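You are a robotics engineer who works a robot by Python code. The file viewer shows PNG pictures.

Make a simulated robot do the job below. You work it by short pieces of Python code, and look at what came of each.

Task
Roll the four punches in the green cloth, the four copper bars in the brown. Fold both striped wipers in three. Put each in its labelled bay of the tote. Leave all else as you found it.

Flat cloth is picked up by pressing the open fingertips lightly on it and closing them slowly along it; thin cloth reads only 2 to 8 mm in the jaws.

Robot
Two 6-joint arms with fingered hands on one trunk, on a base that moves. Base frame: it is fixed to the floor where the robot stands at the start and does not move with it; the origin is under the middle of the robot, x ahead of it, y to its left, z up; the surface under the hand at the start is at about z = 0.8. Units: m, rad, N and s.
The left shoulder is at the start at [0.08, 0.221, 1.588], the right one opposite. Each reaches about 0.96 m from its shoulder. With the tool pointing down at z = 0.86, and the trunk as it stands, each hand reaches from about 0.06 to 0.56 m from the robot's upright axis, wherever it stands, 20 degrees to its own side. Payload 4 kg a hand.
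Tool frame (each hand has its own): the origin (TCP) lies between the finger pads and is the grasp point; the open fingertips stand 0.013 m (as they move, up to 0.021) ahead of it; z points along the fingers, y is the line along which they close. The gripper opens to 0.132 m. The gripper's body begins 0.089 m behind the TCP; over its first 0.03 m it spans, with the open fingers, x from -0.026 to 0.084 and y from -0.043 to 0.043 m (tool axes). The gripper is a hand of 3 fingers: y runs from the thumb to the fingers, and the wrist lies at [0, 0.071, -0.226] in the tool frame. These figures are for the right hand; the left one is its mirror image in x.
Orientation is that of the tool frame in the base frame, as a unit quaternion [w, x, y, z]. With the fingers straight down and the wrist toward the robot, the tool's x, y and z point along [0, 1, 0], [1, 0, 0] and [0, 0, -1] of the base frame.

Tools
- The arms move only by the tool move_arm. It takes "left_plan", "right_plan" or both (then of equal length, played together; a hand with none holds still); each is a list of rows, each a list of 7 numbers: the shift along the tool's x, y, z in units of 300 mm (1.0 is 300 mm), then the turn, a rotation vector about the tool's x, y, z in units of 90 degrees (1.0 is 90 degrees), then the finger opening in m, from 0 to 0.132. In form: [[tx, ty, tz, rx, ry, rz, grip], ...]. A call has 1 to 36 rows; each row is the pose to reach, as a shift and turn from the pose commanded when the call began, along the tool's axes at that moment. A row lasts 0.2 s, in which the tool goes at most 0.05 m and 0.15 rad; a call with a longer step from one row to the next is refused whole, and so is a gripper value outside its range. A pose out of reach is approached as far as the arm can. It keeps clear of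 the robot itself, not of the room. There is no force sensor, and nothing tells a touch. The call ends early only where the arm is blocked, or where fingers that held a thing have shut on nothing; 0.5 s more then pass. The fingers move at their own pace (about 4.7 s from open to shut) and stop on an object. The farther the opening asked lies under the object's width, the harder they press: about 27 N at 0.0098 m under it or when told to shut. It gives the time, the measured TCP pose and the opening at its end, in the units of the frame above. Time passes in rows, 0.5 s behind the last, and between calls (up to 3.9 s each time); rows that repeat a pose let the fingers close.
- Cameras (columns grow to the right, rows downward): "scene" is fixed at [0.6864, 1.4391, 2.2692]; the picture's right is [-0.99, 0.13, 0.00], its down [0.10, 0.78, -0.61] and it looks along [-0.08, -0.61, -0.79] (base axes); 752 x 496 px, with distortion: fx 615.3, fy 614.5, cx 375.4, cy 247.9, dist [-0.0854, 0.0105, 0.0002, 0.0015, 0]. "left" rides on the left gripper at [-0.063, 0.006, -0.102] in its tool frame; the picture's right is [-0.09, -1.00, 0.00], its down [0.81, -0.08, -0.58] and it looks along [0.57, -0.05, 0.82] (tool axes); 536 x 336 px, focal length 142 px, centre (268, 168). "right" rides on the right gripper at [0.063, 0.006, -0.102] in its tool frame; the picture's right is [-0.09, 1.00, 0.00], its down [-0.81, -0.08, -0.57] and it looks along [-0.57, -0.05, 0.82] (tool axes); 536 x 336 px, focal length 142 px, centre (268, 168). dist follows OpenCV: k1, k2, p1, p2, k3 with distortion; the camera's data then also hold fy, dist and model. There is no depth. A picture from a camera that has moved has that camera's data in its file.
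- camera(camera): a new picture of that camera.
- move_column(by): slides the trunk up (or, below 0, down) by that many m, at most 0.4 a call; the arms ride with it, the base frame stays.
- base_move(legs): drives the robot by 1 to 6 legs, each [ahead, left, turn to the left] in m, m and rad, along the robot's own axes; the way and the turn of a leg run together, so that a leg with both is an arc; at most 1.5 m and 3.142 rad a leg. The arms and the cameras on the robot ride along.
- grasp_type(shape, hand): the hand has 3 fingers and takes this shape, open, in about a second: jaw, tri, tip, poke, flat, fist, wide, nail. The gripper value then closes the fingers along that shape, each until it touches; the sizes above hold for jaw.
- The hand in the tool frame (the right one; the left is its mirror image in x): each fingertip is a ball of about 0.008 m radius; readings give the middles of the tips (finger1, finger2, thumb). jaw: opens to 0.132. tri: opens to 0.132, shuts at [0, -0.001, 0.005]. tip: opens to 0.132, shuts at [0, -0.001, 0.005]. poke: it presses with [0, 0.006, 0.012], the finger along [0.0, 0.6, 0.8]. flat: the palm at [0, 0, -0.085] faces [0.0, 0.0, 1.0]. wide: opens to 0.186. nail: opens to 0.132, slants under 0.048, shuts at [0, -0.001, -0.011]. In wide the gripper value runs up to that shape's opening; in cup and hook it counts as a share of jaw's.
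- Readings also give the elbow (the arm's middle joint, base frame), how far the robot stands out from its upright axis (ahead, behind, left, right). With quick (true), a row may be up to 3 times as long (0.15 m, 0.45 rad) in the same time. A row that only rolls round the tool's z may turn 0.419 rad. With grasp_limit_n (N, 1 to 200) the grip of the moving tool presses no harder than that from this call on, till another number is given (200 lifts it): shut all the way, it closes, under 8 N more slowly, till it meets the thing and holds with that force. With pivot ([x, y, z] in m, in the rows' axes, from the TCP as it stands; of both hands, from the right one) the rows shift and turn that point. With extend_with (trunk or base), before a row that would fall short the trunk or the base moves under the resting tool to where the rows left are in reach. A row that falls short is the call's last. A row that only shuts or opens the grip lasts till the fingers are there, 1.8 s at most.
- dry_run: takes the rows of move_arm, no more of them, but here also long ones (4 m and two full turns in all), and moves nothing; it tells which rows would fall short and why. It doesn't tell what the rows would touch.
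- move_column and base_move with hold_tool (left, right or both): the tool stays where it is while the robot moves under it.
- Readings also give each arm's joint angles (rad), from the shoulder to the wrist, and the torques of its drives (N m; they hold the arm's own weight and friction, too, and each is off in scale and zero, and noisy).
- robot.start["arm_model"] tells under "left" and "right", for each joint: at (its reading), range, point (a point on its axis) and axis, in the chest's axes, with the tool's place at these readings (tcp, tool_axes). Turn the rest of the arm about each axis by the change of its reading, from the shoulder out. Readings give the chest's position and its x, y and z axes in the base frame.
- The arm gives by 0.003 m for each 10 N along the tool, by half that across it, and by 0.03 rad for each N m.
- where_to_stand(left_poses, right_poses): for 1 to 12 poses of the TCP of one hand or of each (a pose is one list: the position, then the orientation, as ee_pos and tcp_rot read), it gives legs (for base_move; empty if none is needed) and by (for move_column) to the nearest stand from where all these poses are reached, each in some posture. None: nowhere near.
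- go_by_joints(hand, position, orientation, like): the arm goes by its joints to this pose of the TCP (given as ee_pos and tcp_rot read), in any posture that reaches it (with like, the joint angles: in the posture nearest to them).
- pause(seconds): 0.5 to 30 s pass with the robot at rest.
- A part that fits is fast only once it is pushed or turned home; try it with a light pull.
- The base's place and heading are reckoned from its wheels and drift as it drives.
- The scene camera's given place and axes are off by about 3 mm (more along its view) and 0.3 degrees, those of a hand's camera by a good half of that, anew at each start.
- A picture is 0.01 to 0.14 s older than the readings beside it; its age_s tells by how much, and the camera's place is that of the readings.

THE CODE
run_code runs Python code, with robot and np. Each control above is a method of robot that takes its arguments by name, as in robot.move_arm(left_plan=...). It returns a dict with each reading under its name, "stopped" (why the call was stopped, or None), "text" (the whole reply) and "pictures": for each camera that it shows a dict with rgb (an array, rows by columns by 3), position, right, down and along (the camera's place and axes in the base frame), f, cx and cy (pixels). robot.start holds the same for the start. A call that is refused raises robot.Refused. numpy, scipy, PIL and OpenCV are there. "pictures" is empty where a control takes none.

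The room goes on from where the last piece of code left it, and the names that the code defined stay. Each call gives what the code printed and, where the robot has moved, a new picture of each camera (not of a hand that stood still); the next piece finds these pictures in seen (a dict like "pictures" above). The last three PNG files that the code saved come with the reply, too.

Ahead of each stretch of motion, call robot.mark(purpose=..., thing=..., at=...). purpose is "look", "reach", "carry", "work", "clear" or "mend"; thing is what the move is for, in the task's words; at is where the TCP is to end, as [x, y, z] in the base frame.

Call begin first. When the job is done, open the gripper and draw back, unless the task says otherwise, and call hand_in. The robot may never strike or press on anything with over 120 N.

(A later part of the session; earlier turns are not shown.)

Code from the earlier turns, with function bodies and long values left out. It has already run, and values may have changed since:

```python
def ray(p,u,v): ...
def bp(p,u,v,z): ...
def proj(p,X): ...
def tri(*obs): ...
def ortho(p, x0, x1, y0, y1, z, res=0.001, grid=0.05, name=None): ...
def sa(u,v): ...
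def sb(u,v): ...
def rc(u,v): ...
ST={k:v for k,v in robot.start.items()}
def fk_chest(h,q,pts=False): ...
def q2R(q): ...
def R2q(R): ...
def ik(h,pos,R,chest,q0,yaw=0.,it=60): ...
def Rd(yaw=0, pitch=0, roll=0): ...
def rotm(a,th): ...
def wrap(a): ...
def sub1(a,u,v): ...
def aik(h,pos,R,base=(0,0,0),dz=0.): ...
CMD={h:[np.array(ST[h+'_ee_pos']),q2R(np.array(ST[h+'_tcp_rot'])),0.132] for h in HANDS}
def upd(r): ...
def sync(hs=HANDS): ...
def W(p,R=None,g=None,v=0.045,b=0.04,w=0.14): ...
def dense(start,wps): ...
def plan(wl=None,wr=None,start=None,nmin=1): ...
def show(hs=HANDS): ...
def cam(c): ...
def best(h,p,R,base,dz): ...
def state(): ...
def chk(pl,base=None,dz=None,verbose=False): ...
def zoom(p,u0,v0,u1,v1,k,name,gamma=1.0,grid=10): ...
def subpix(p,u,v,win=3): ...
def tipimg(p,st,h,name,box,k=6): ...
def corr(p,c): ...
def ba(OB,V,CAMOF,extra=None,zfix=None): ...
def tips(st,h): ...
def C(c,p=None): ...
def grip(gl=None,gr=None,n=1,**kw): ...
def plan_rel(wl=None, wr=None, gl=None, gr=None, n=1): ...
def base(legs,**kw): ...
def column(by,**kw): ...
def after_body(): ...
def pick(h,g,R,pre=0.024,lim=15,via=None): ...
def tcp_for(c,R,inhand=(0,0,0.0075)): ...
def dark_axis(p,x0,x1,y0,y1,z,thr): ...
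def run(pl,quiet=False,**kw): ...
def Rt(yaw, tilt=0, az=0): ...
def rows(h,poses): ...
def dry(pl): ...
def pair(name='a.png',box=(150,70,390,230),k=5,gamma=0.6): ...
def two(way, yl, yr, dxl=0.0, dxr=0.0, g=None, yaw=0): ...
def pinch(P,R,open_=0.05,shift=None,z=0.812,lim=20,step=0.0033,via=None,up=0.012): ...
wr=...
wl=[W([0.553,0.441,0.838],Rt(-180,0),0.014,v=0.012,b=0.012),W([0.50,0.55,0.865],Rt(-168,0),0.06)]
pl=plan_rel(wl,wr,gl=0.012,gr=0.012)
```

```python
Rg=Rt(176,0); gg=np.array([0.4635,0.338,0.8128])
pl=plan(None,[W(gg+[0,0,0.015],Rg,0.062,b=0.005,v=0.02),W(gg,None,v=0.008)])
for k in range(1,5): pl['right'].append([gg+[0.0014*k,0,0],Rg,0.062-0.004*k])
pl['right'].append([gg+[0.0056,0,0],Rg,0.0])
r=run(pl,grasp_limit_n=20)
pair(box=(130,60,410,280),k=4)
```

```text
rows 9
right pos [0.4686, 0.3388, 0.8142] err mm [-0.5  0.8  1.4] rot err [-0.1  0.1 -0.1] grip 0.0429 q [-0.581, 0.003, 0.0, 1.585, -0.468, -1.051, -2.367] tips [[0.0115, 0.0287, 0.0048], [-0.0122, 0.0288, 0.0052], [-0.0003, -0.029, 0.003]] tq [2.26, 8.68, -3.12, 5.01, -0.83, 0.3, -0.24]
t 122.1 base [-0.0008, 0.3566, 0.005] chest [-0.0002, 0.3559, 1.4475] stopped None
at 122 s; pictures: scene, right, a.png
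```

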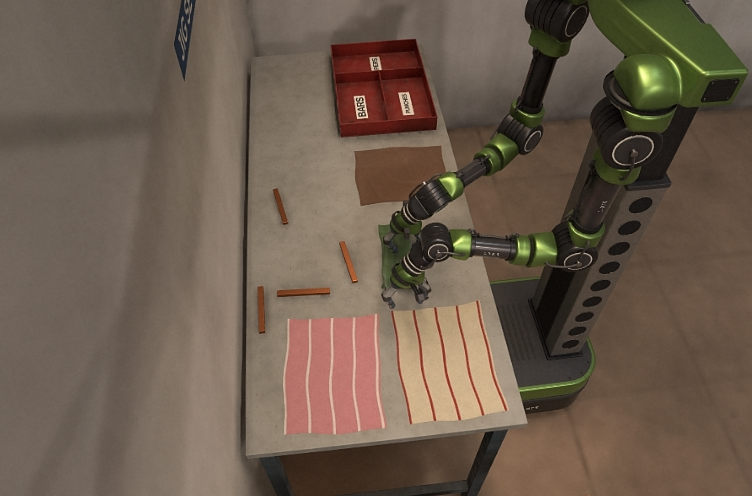

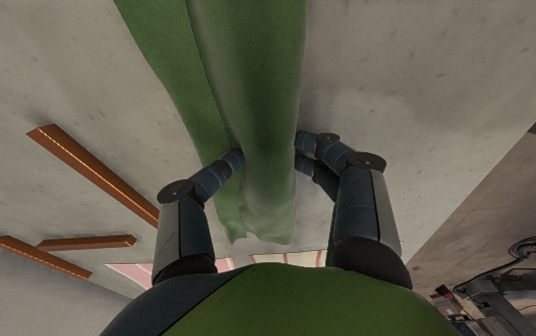

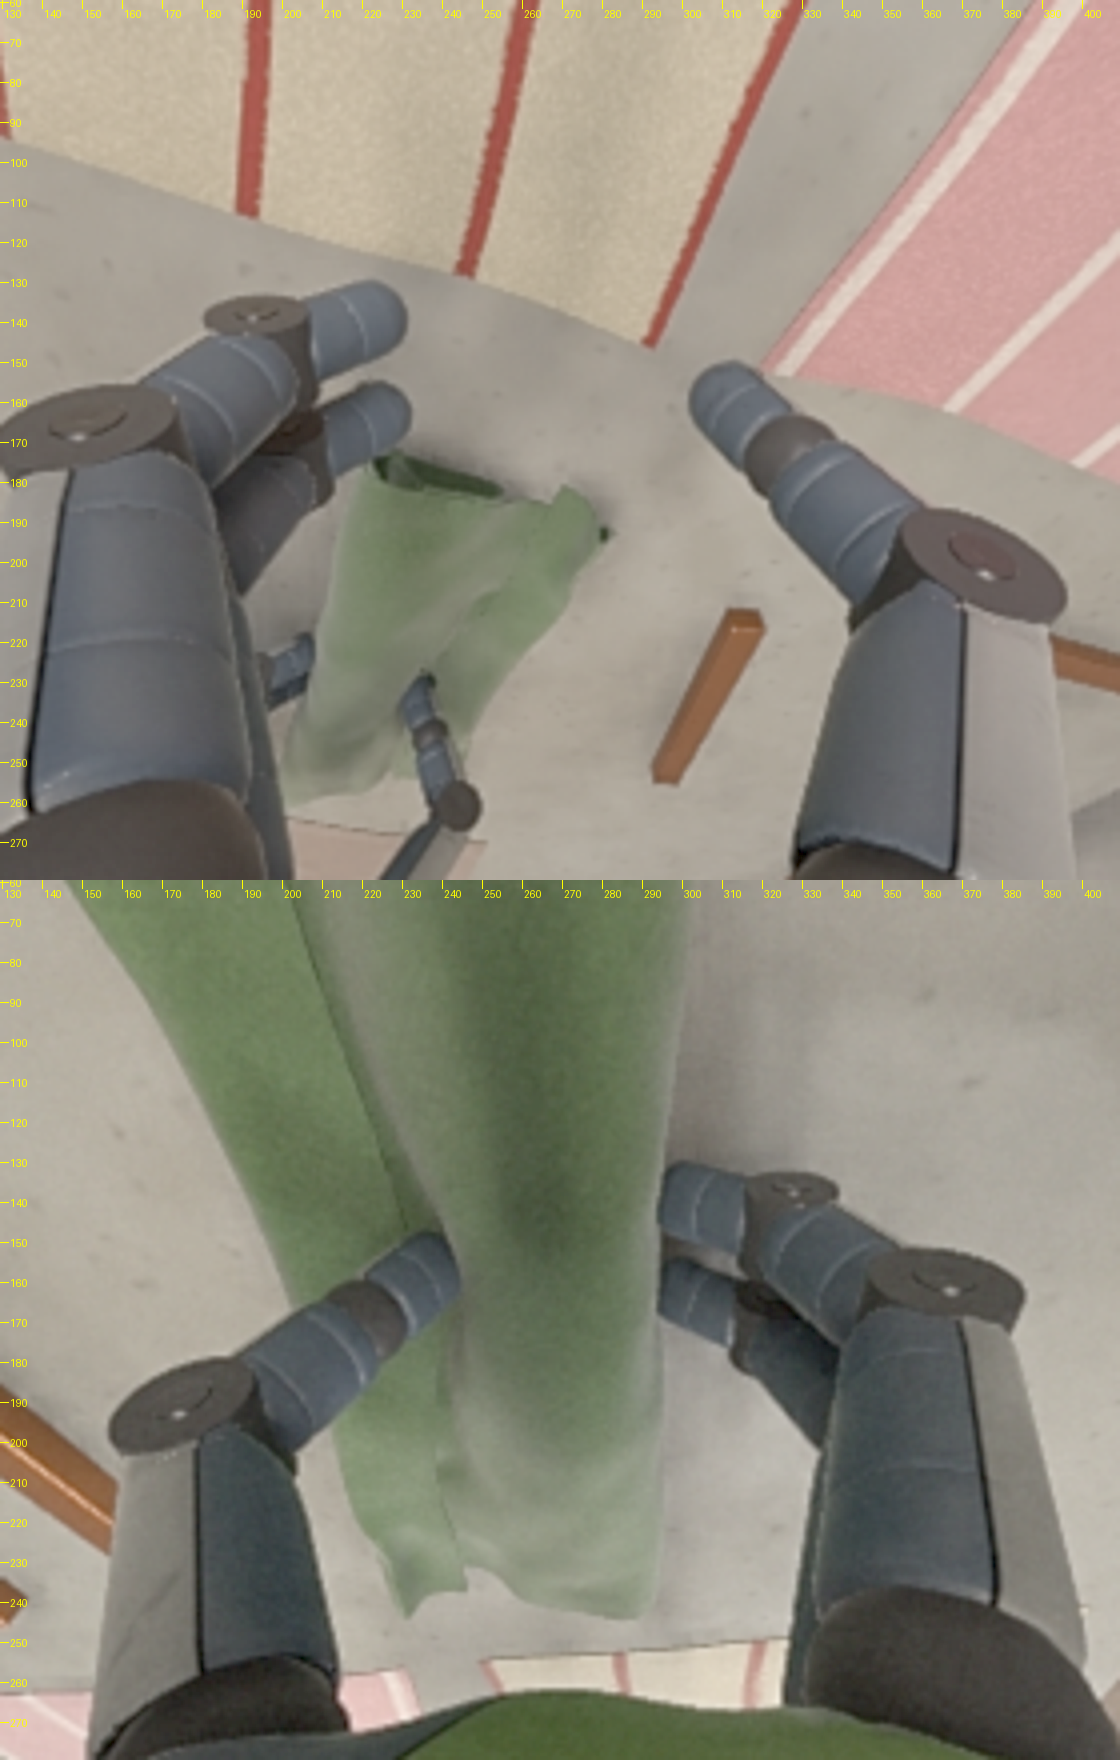

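```python
robot.mark(purpose='work',thing='turn the green roll over its loose end',at=[0.49,0.338,0.895])
p=CMD['right'][0].copy()
r=run(plan(None,[W(p+[0.002,0,0.02],Rt(176,0),v=0.006)]))
if ST['right_grip_width']>0.036:
    r=run(plan(None,[W(p+[0.018,0,0.085],Rt(176,8),v=0.014)]))
pair(box=(130,60,410,336),k=3)
zoom(cam('scene'),340,180,470,310,8,'c.png',0.8)
```

```text
rows 4
right pos [0.4705, 0.3384, 0.8327] err mm [-0.6  0.4 -0.1] rot err [-0.2  0.1 -0.1] grip 0.0267 q [-0.578, 0.003, 0.0, 1.639, -0.454, -1.1, -2.398] tips [[0.0126, 0.0185, 0.0036], [-0.0122, 0.0188, 0.0039], [0.0008, -0.0178, 0.0028]] tq [1.36, 9.76, -3.14, 7.33, -0.95, 0.28, -0.1]
t 123.5 base [-0.0008, 0.3566, 0.005] chest [0.0002, 0.3559, 1.4474] stopped None
at 124 s; pictures: scene, right, a.png, c.png
```

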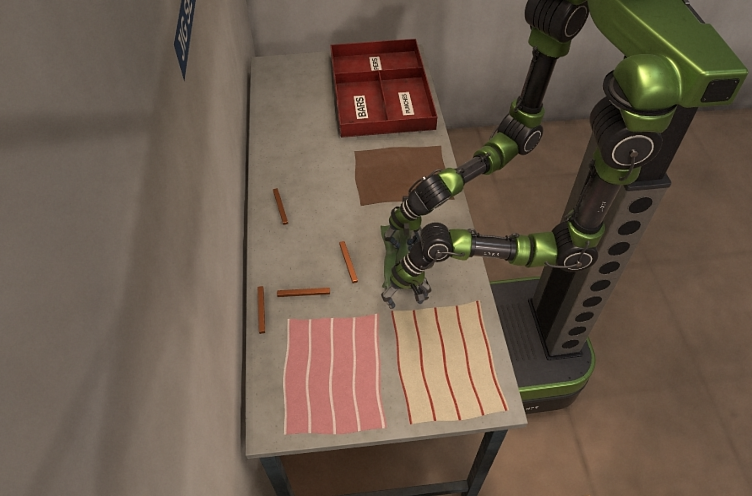

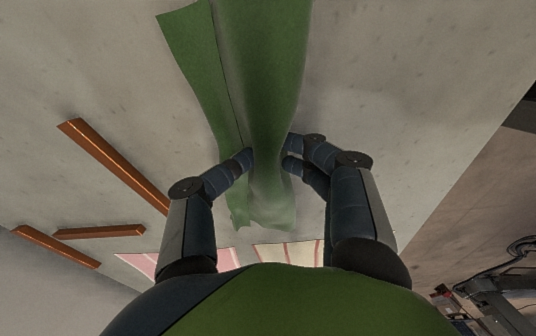

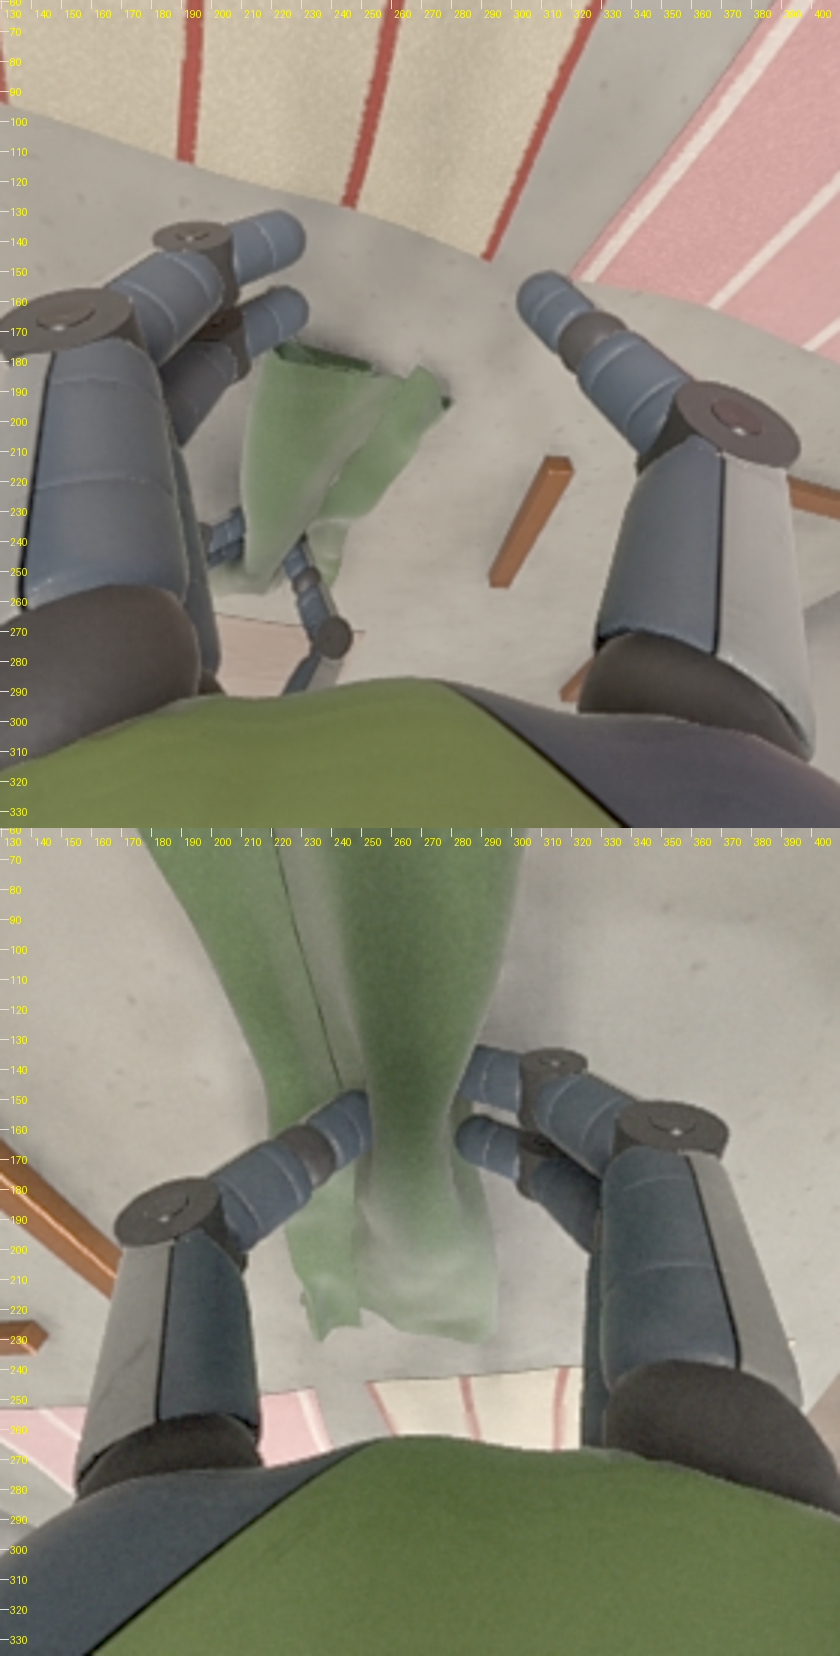

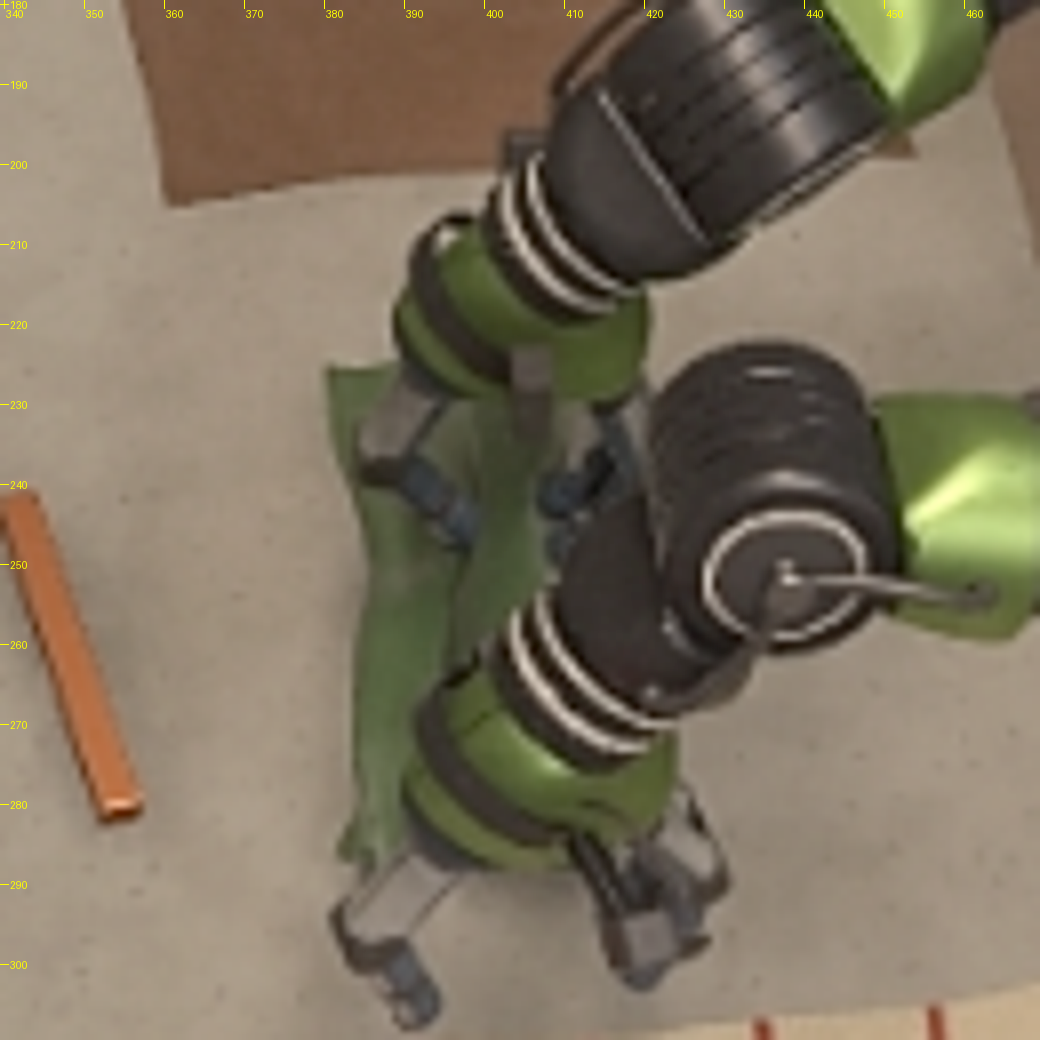

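```python
r=run(plan(None,[W(p+[0.008,0,0.045],Rt(176,0),v=0.006)]))
if ST['right_grip_width']>0.024:
    r=run(plan(None,[W(p+[0.02,0,0.088],Rt(176,6),v=0.01)]))
pair(box=(130,20,410,336),k=3)
zoom(cam('scene'),340,180,470,310,8,'c.png',0.8)
```

```text
rows 5
right pos [0.477, 0.3385, 0.8579] err mm [-0.1  0.5  0.1] rot err [-0.2  0.1 -0.1] grip 0.0081 q [-0.569, 0.017, 0.0, 1.696, -0.435, -1.159, -2.44] tips [[0.0118, 0.0068, 0.0028], [-0.0123, 0.0058, 0.0033], [0.0003, -0.0054, 0.0002]] tq [1.49, 10.77, -2.95, 7.55, -0.9, 0.33, -0.19]
t 125.1 base [-0.0008, 0.3566, 0.005] chest [0.0006, 0.3559, 1.4475] stopped None
at 125 s; pictures: scene, right, a.png, c.png
```

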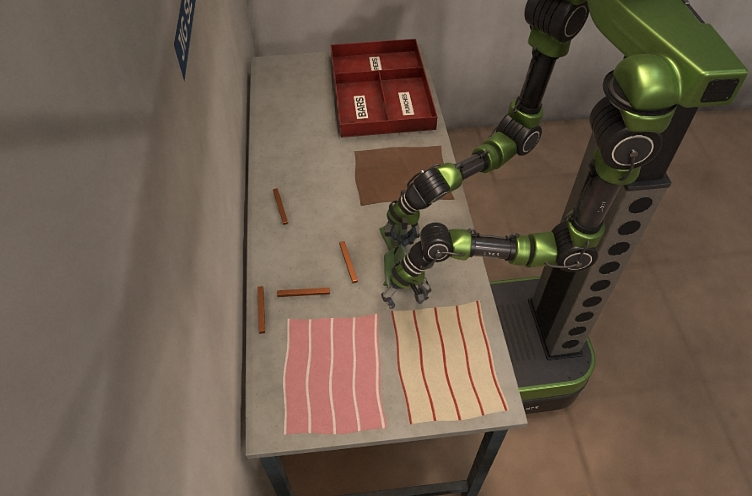

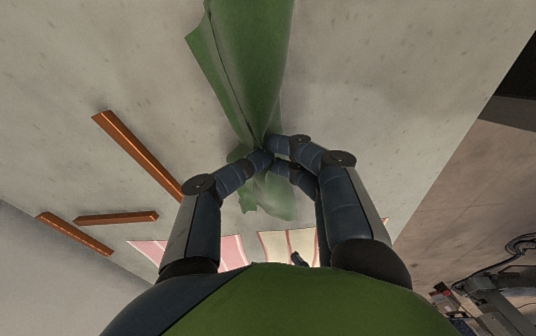

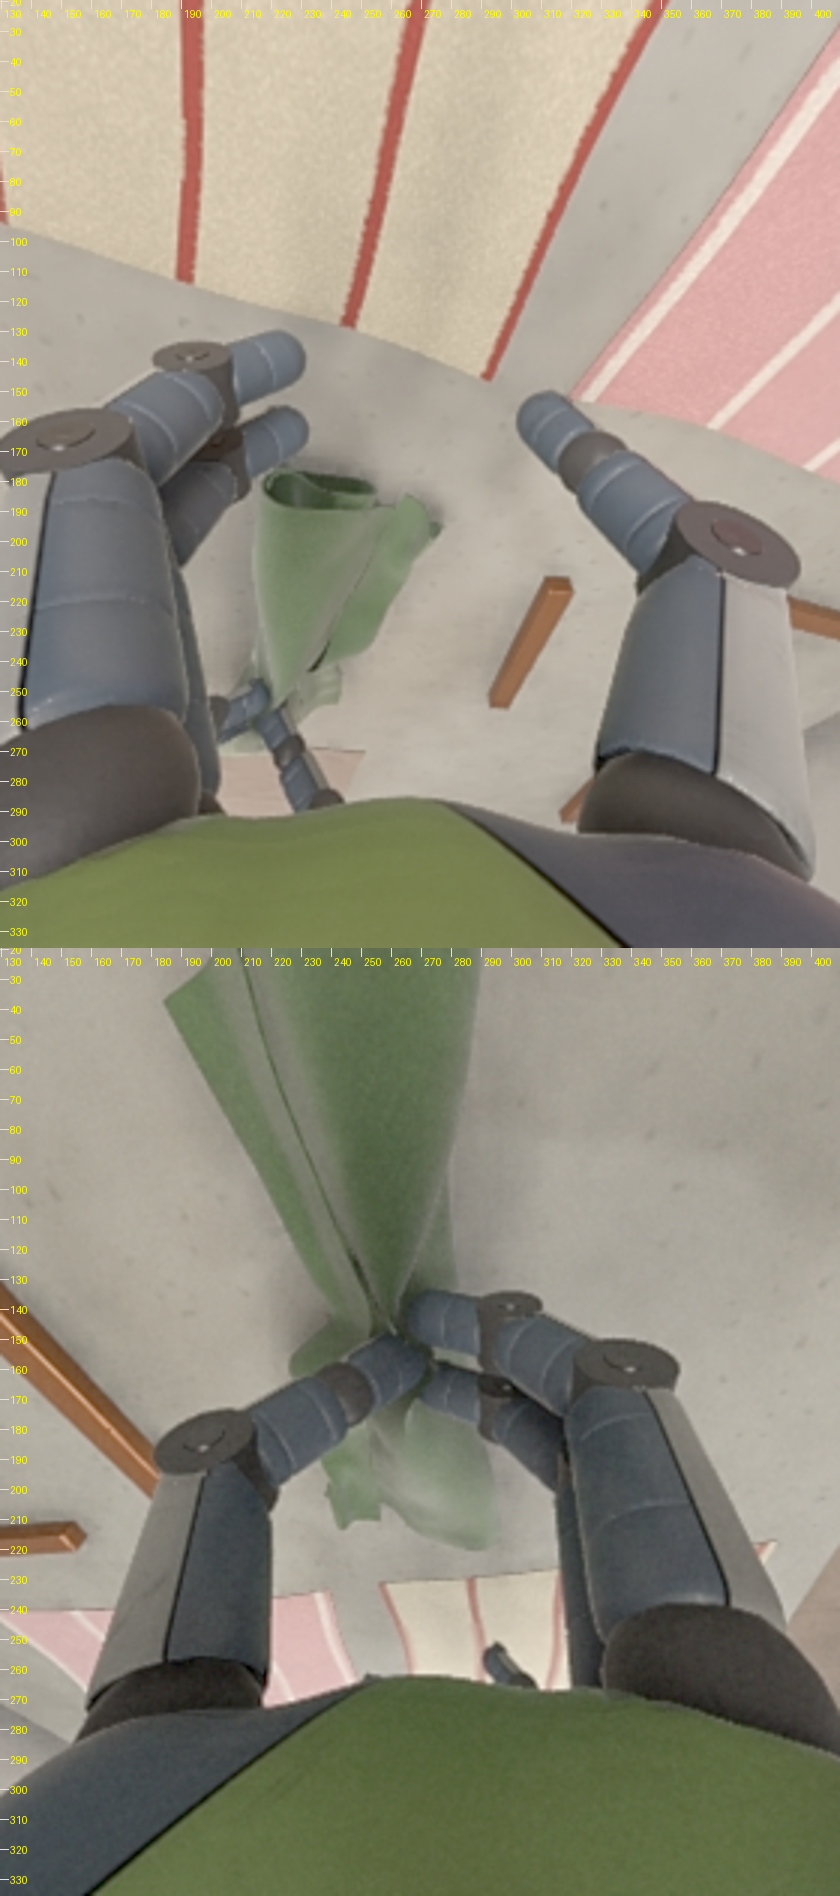

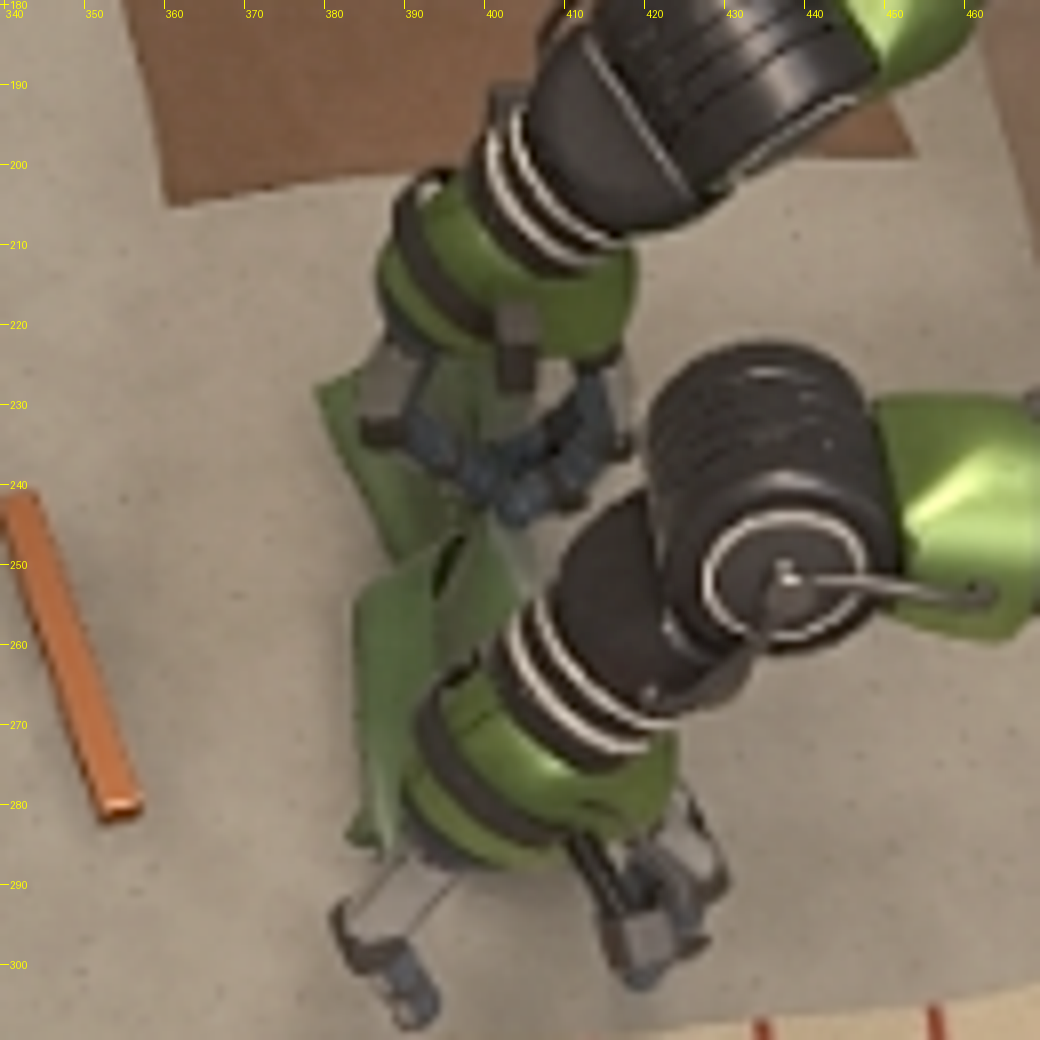

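```python
robot.mark(purpose='mend',thing='green roll, punches slid from the grip',at=[0.492,0.338,0.839])
r=run(plan(None,[W([0.492,0.338,0.839],Rt(176,0),v=0.008)]),quiet=True)
r=grip(gr=0.03,quiet=True)
wr=[W([0.535,0.338,0.841],Rt(176,0),0.03,v=0.012,b=0.008),W([0.525,0.31,0.868],Rt(176,0),0.045,v=0.025,b=0.02),W([0.465,0.258,0.858],Rt(176,0),0.06)]
wl=[W([0.50,0.545,0.865],Rt(-168,0),0.06,v=0.0008),W([0.476,0.447,0.858],Rt(-183,0),0.06)]
pl=plan(wl,wr); chk(pl)
if dry(pl): r=run(pl)
pair(box=(130,60,410,280),k=4)
ortho(C('right',cam('right')),0.40,0.60,0.18,0.55,0.803,0.0003,0.02,'b.png')
ortho(C('left',cam('left')),0.40,0.60,0.18,0.55,0.803,0.0003,0.02,'c.png')
```

```text
left N 11 min margin 0.23 at 10 max joint step 0.08 end q [-0.38 -0.08  0.    1.8  -0.24 -1.06 -2.77]
right N 11 min margin 0.37 at 10 max joint step 0.07 end q [-0.38 -0.12  0.    1.84 -0.32 -1.09 -2.63]
dry 11 ['every row is in reach']
rows 11
left pos [0.4762, 0.4471, 0.8573] err mm [ 0.2  0.1 -0.7] rot err [-0.1  0.2  0. ] grip 0.0594 q [-0.367, -0.084, 0.0, 1.805, -0.227, -1.059, -2.786] tips [[-0.0126, 0.0378, 0.0057], [0.0114, 0.0381, 0.0049], [-0.0007, -0.0389, 0.0041]] tq [0.27, 7.75, -0.73, 6.89, -0.17, 0.36, 0.1]
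right pos [0.4647, 0.2582, 0.8584] err mm [-0.3  0.2  0.4] rot err [-0.2  0.  -0.1] grip 0.0597 q [-0.389, -0.11, 0.0, 1.833, -0.328, -1.1, -2.625] tips [[0.0121, 0.0378, 0.0048], [-0.0126, 0.0379, 0.0049], [0.0001, -0.0385, 0.0042]] tq [1.91, 6.86, -3.07, 7.24, -0.62, 0.22, -0.17]
t 130.6 base [-0.0008, 0.3566, 0.005] chest [0.0003, 0.3554, 1.4475] stopped None
at 131 s; pictures: scene, right, left, a.png, b.png, c.png
```

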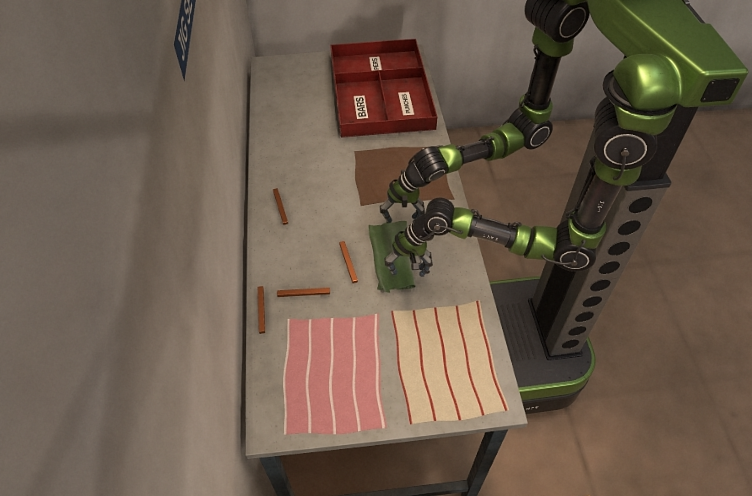

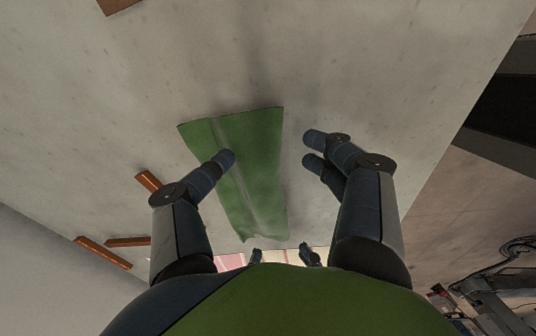

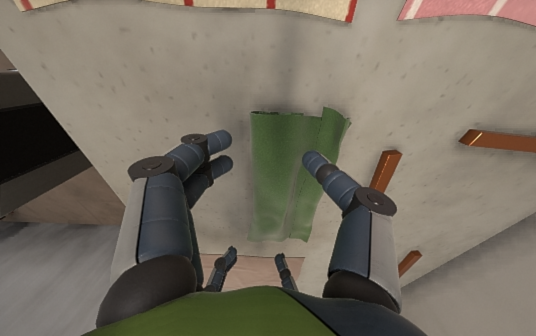

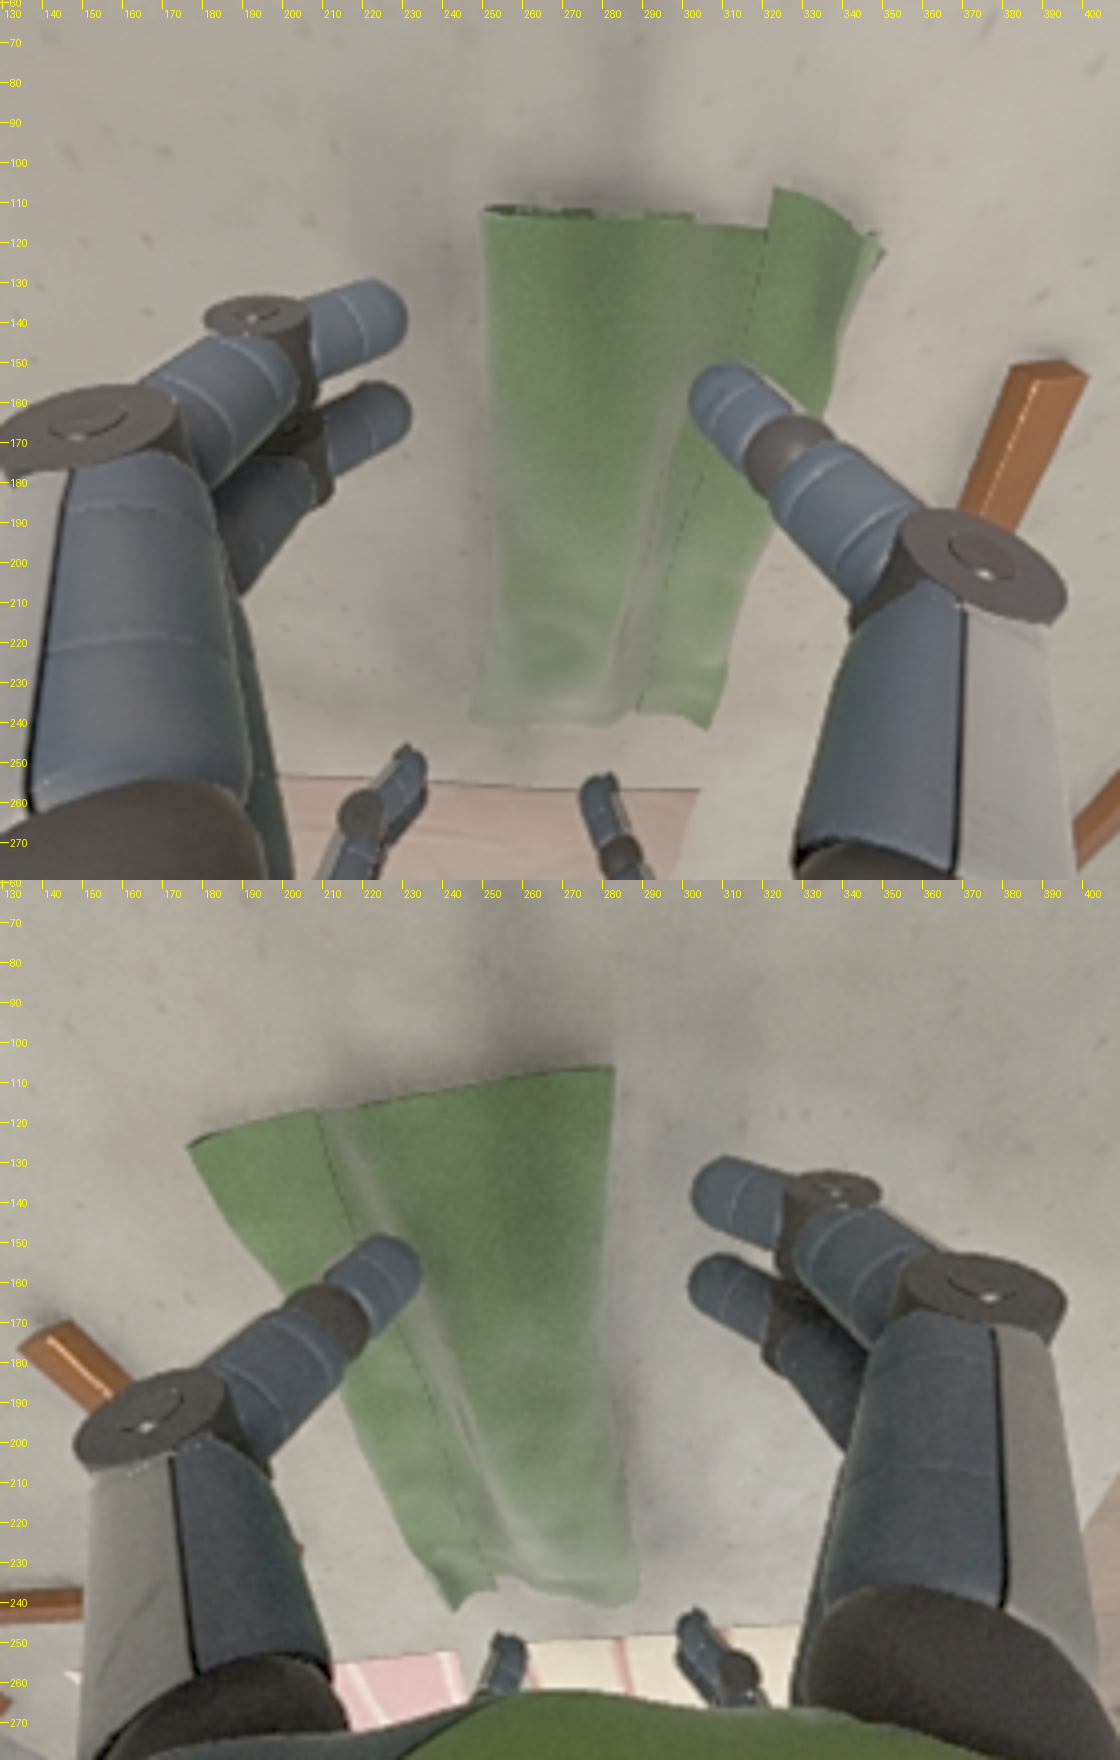

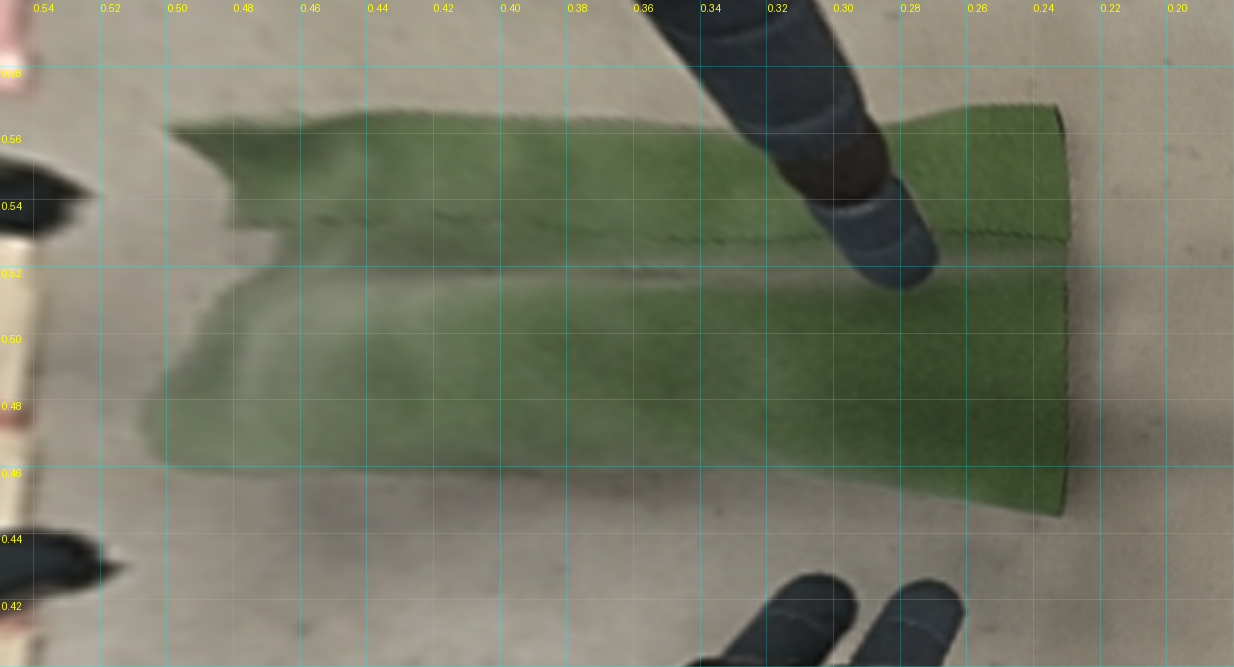

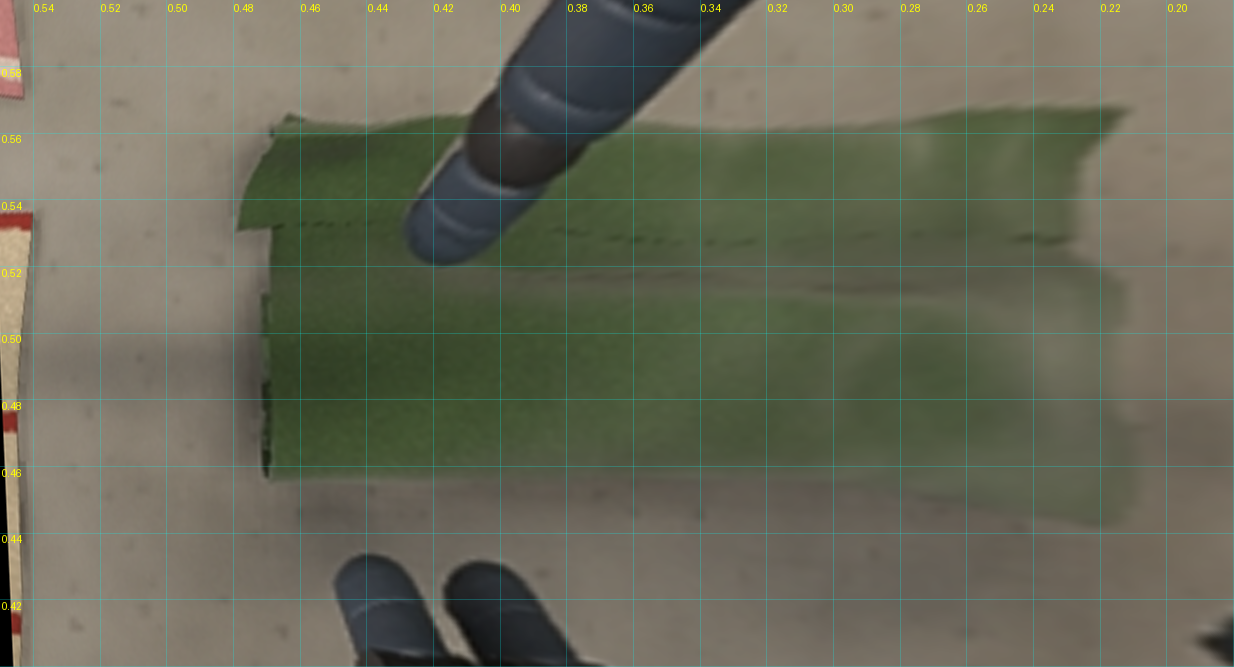

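```python
def endgrip(P,R,op,zz=0.8128,final=0.012,lim=25,step=0.0045,thumb_still=1.0):
    # P: {hand:(x_thumb,y)}; the thumb stays put while the fingers sweep in
    T={h:np.array([P[h][0]-(0.0092+0.49*op[h]),P[h][1],zz]) for h in P}
    w={h:[W(T[h]+[0,0,0.022],R[h],op[h],b=0.008,v=0.03),W(T[h],None,op[h],v=0.008)] for h in P}
    pl=plan(w.get('left'),w.get('right')); n=int(np.ceil((max(op.values())-final)/step))
    for h in P:
        s=np.array([thumb_still*(op[h]-final)/2,0,0]); pl[h].append([T[h],R[h],op[h]])
        for k in range(1,n+1): pl[h].append([T[h]+s*k/n,R[h],op[h]+(final-op[h])*k/n])
        pl[h].append([T[h]+s,R[h],0.0])
    return run(pl,grasp_limit_n=lim)
robot.mark(purpose='reach',thing='both ends of the green roll',at=[0.49,0.256,0.813])
r=endgrip({'left':(0.508,0.447),'right':(0.508,0.256)},{'left':Rt(-180,2),'right':Rt(179,2)},{'left':0.052,'right':0.060},thumb_still=0.85)
pair(box=(130,50,410,270),k=4)
```

```text
rows 18
left pos [0.4903, 0.4464, 0.8132] err mm [-0.  -0.6  0.4] rot err [-0.2 -0.1 -0.2] grip 0.0099 q [-0.37, -0.065, 0.0, 1.646, -0.311, -0.904, -2.667] tips [[-0.012, 0.0102, 0.0034], [0.0111, 0.0097, 0.0028], [-0.0001, -0.006, 0.0002]] tq [0.84, 6.51, -1.03, 6.03, -0.54, 0.27, 0.06]
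right pos [0.4896, 0.2566, 0.8137] err mm [-0.2  0.6  0.9] rot err [ 0.1  0.1 -0.1] grip 0.0081 q [-0.354, -0.07, 0.0, 1.655, -0.311, -0.909, -2.662] tips [[0.0121, 0.0079, 0.0025], [-0.0112, 0.0086, 0.0029], [-0.001, -0.005, 0.0002]] tq [1.7, 7.41, -2.84, 6.68, -1.07, 0.26, -0.26]
t 135.0 base [-0.0008, 0.3566, 0.005] chest [-0.0003, 0.3554, 1.4475] stopped None
at 135 s; pictures: scene, right, left, a.png
```

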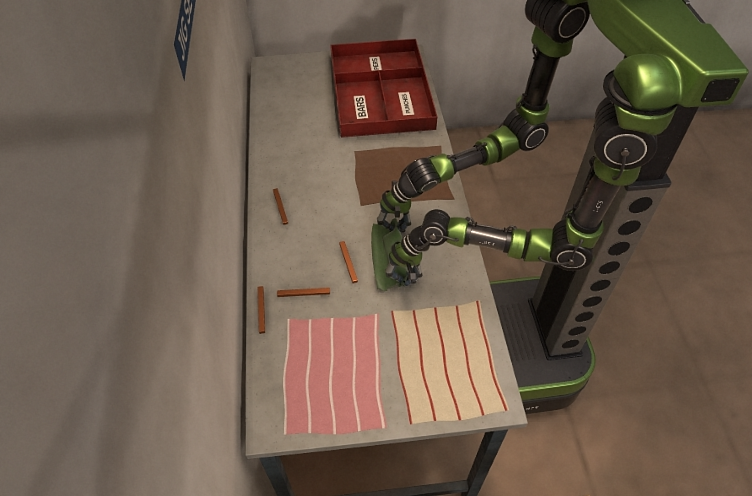

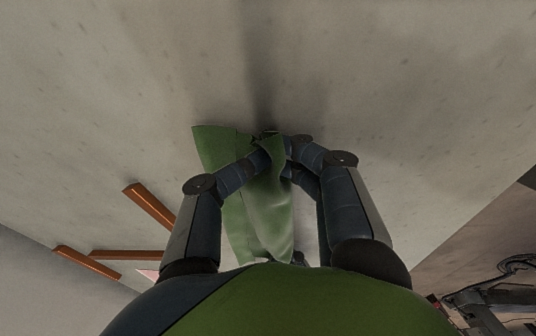

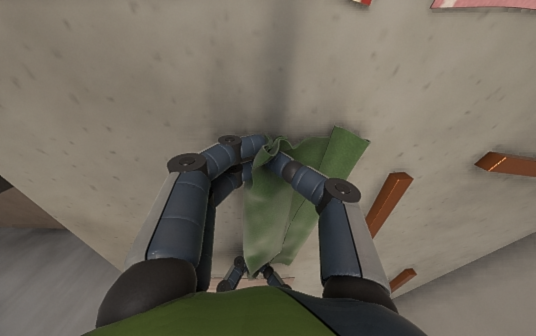

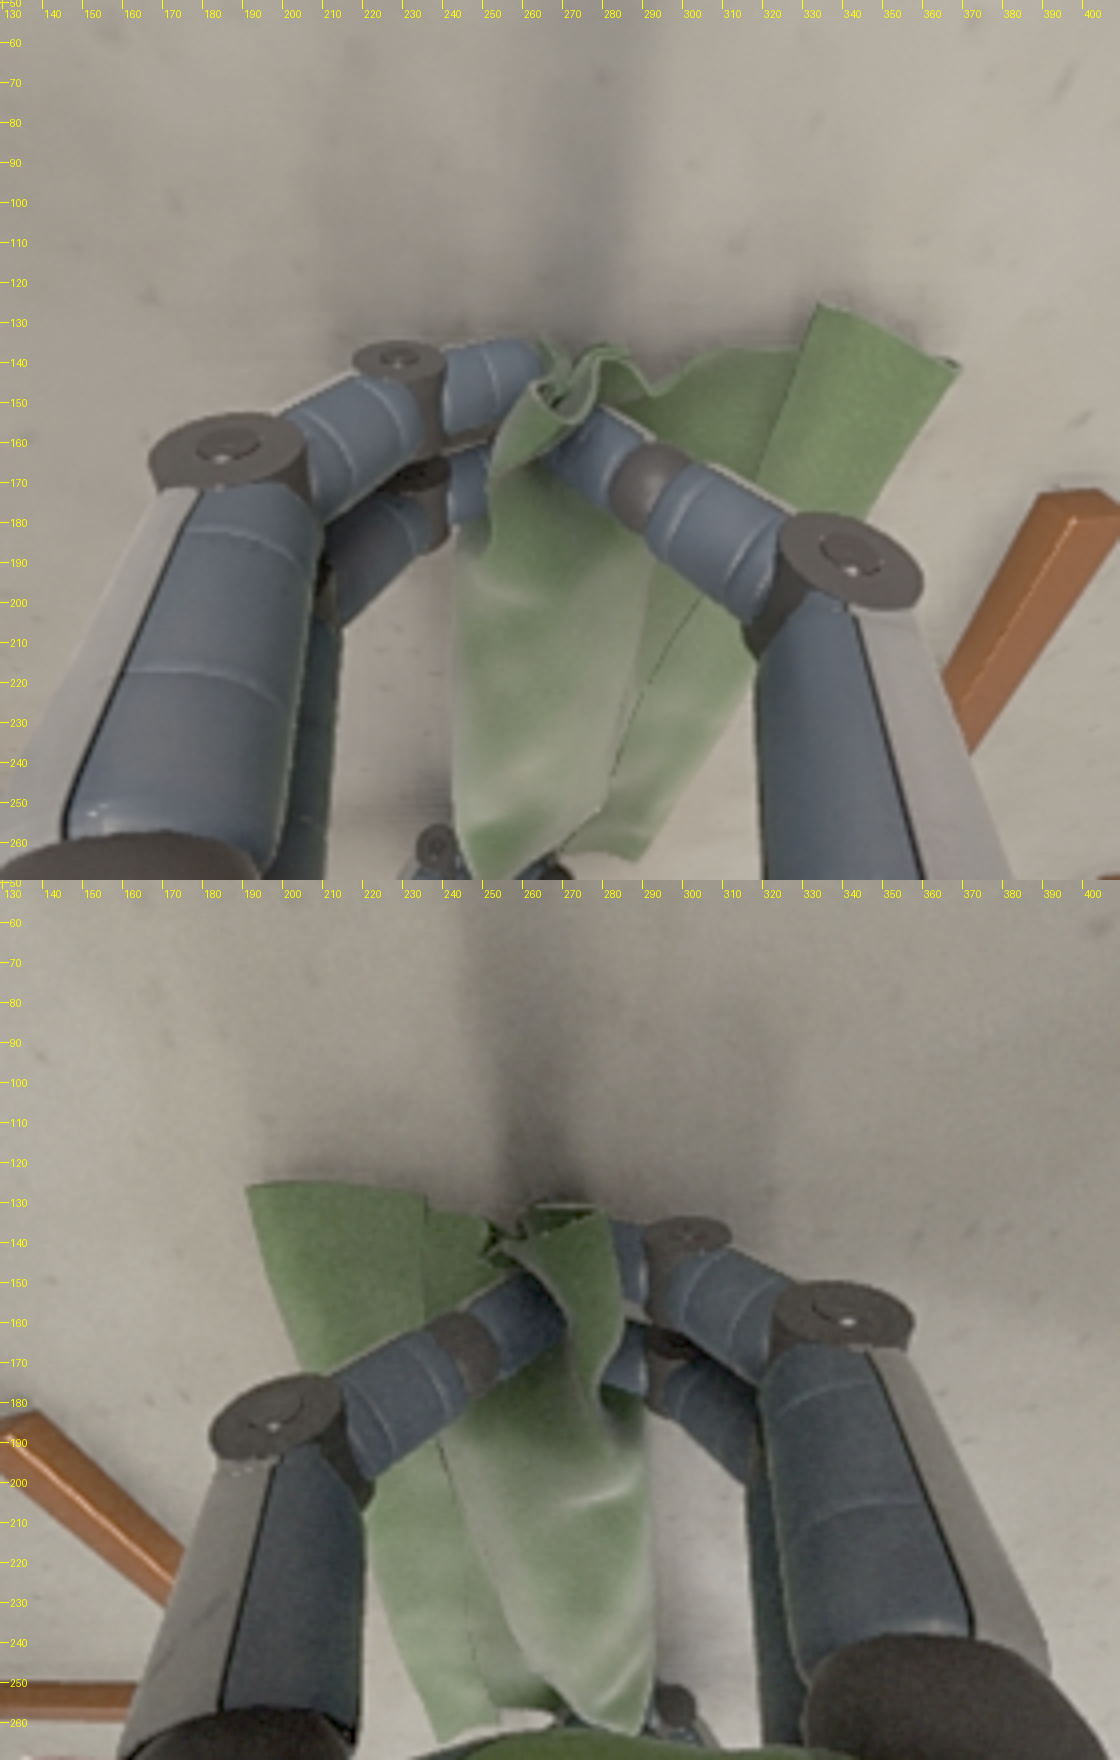

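```python
robot.mark(purpose='work',thing='turn the green roll over its loose end',at=[0.51,0.26,0.895])
r=run(plan(*two([(0.492,0.843,2,0.007)],0.443,0.260)))
if min(ST['left_grip_width'],ST['right_grip_width'])>0.006:
    r=run(plan(*two([(0.505,0.897,12,0.012)],0.443,0.260)))
pair(box=(130,50,410,300),k=4)
zoom(cam('scene'),340,180,470,310,8,'c.png',0.8)
```

```text
rows 5
left pos [0.4919, 0.4427, 0.8428] err mm [-0.1 -0.3 -0.2] rot err [-0.1 -0.  -0.2] grip 0.0084 q [-0.379, -0.063, 0.0, 1.731, -0.298, -0.99, -2.688] tips [[-0.0115, 0.0102, 0.0036], [0.0117, 0.0089, 0.0039], [-0.0005, -0.0055, -0.0001]] tq [0.4, 8.16, -0.48, 7.09, -0.52, 0.48, 0.03]
right pos [0.4918, 0.2603, 0.8433] err mm [-0.2  0.3  0.3] rot err [ 0.2  0.2 -0.2] grip 0.0072 q [-0.36, -0.068, 0.0, 1.738, -0.283, -0.991, -2.709] tips [[0.0119, 0.0072, 0.0027], [-0.0118, 0.0073, 0.0029], [-0.001, -0.005, 0.0002]] tq [1.74, 9.07, -3.07, 7.84, -0.72, 0.31, -0.22]
t 136.6 base [-0.0008, 0.3566, 0.005] chest [0.0009, 0.3553, 1.4475] stopped None
rows 5
left pos [0.5048, 0.4427, 0.8956] err mm [-0.2 -0.3 -1.4] rot err [ 0.1  0.2 -0.2] grip 0.0084 q [-0.408, -0.115, 0.0, 1.89, -0.393, -0.949, -2.648] tips [[-0.0115, 0.0102, 0.0036], [0.0117, 0.0089, 0.0039], [-0.0005, -0.0055, -0.0001]] tq [0.85, 8.16, -0.59, 8.11, -0.78, 0.59, 0.0]
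right pos [0.5045, 0.2604, 0.8964] err mm [-0.5  0.4 -0.6] rot err [-0.2  0.2 -0. ] grip 0.0069 q [-0.389, -0.124, 0.0, 1.901, -0.38, -0.944, -2.665] tips [[0.0119, 0.0072, 0.0027], [-0.0118, 0.0073, 0.0029], [-0.001, -0.005, 0.0002]] tq [1.98, 7.99, -3.05, 8.8, -1.2, 0.85, -0.2]
t 138.1 base [-0.0008, 0.3566, 0.005] chest [0.0006, 0.3554, 1.4474] stopped None
at 139 s; pictures: scene, right, left, a.png, c.png
```

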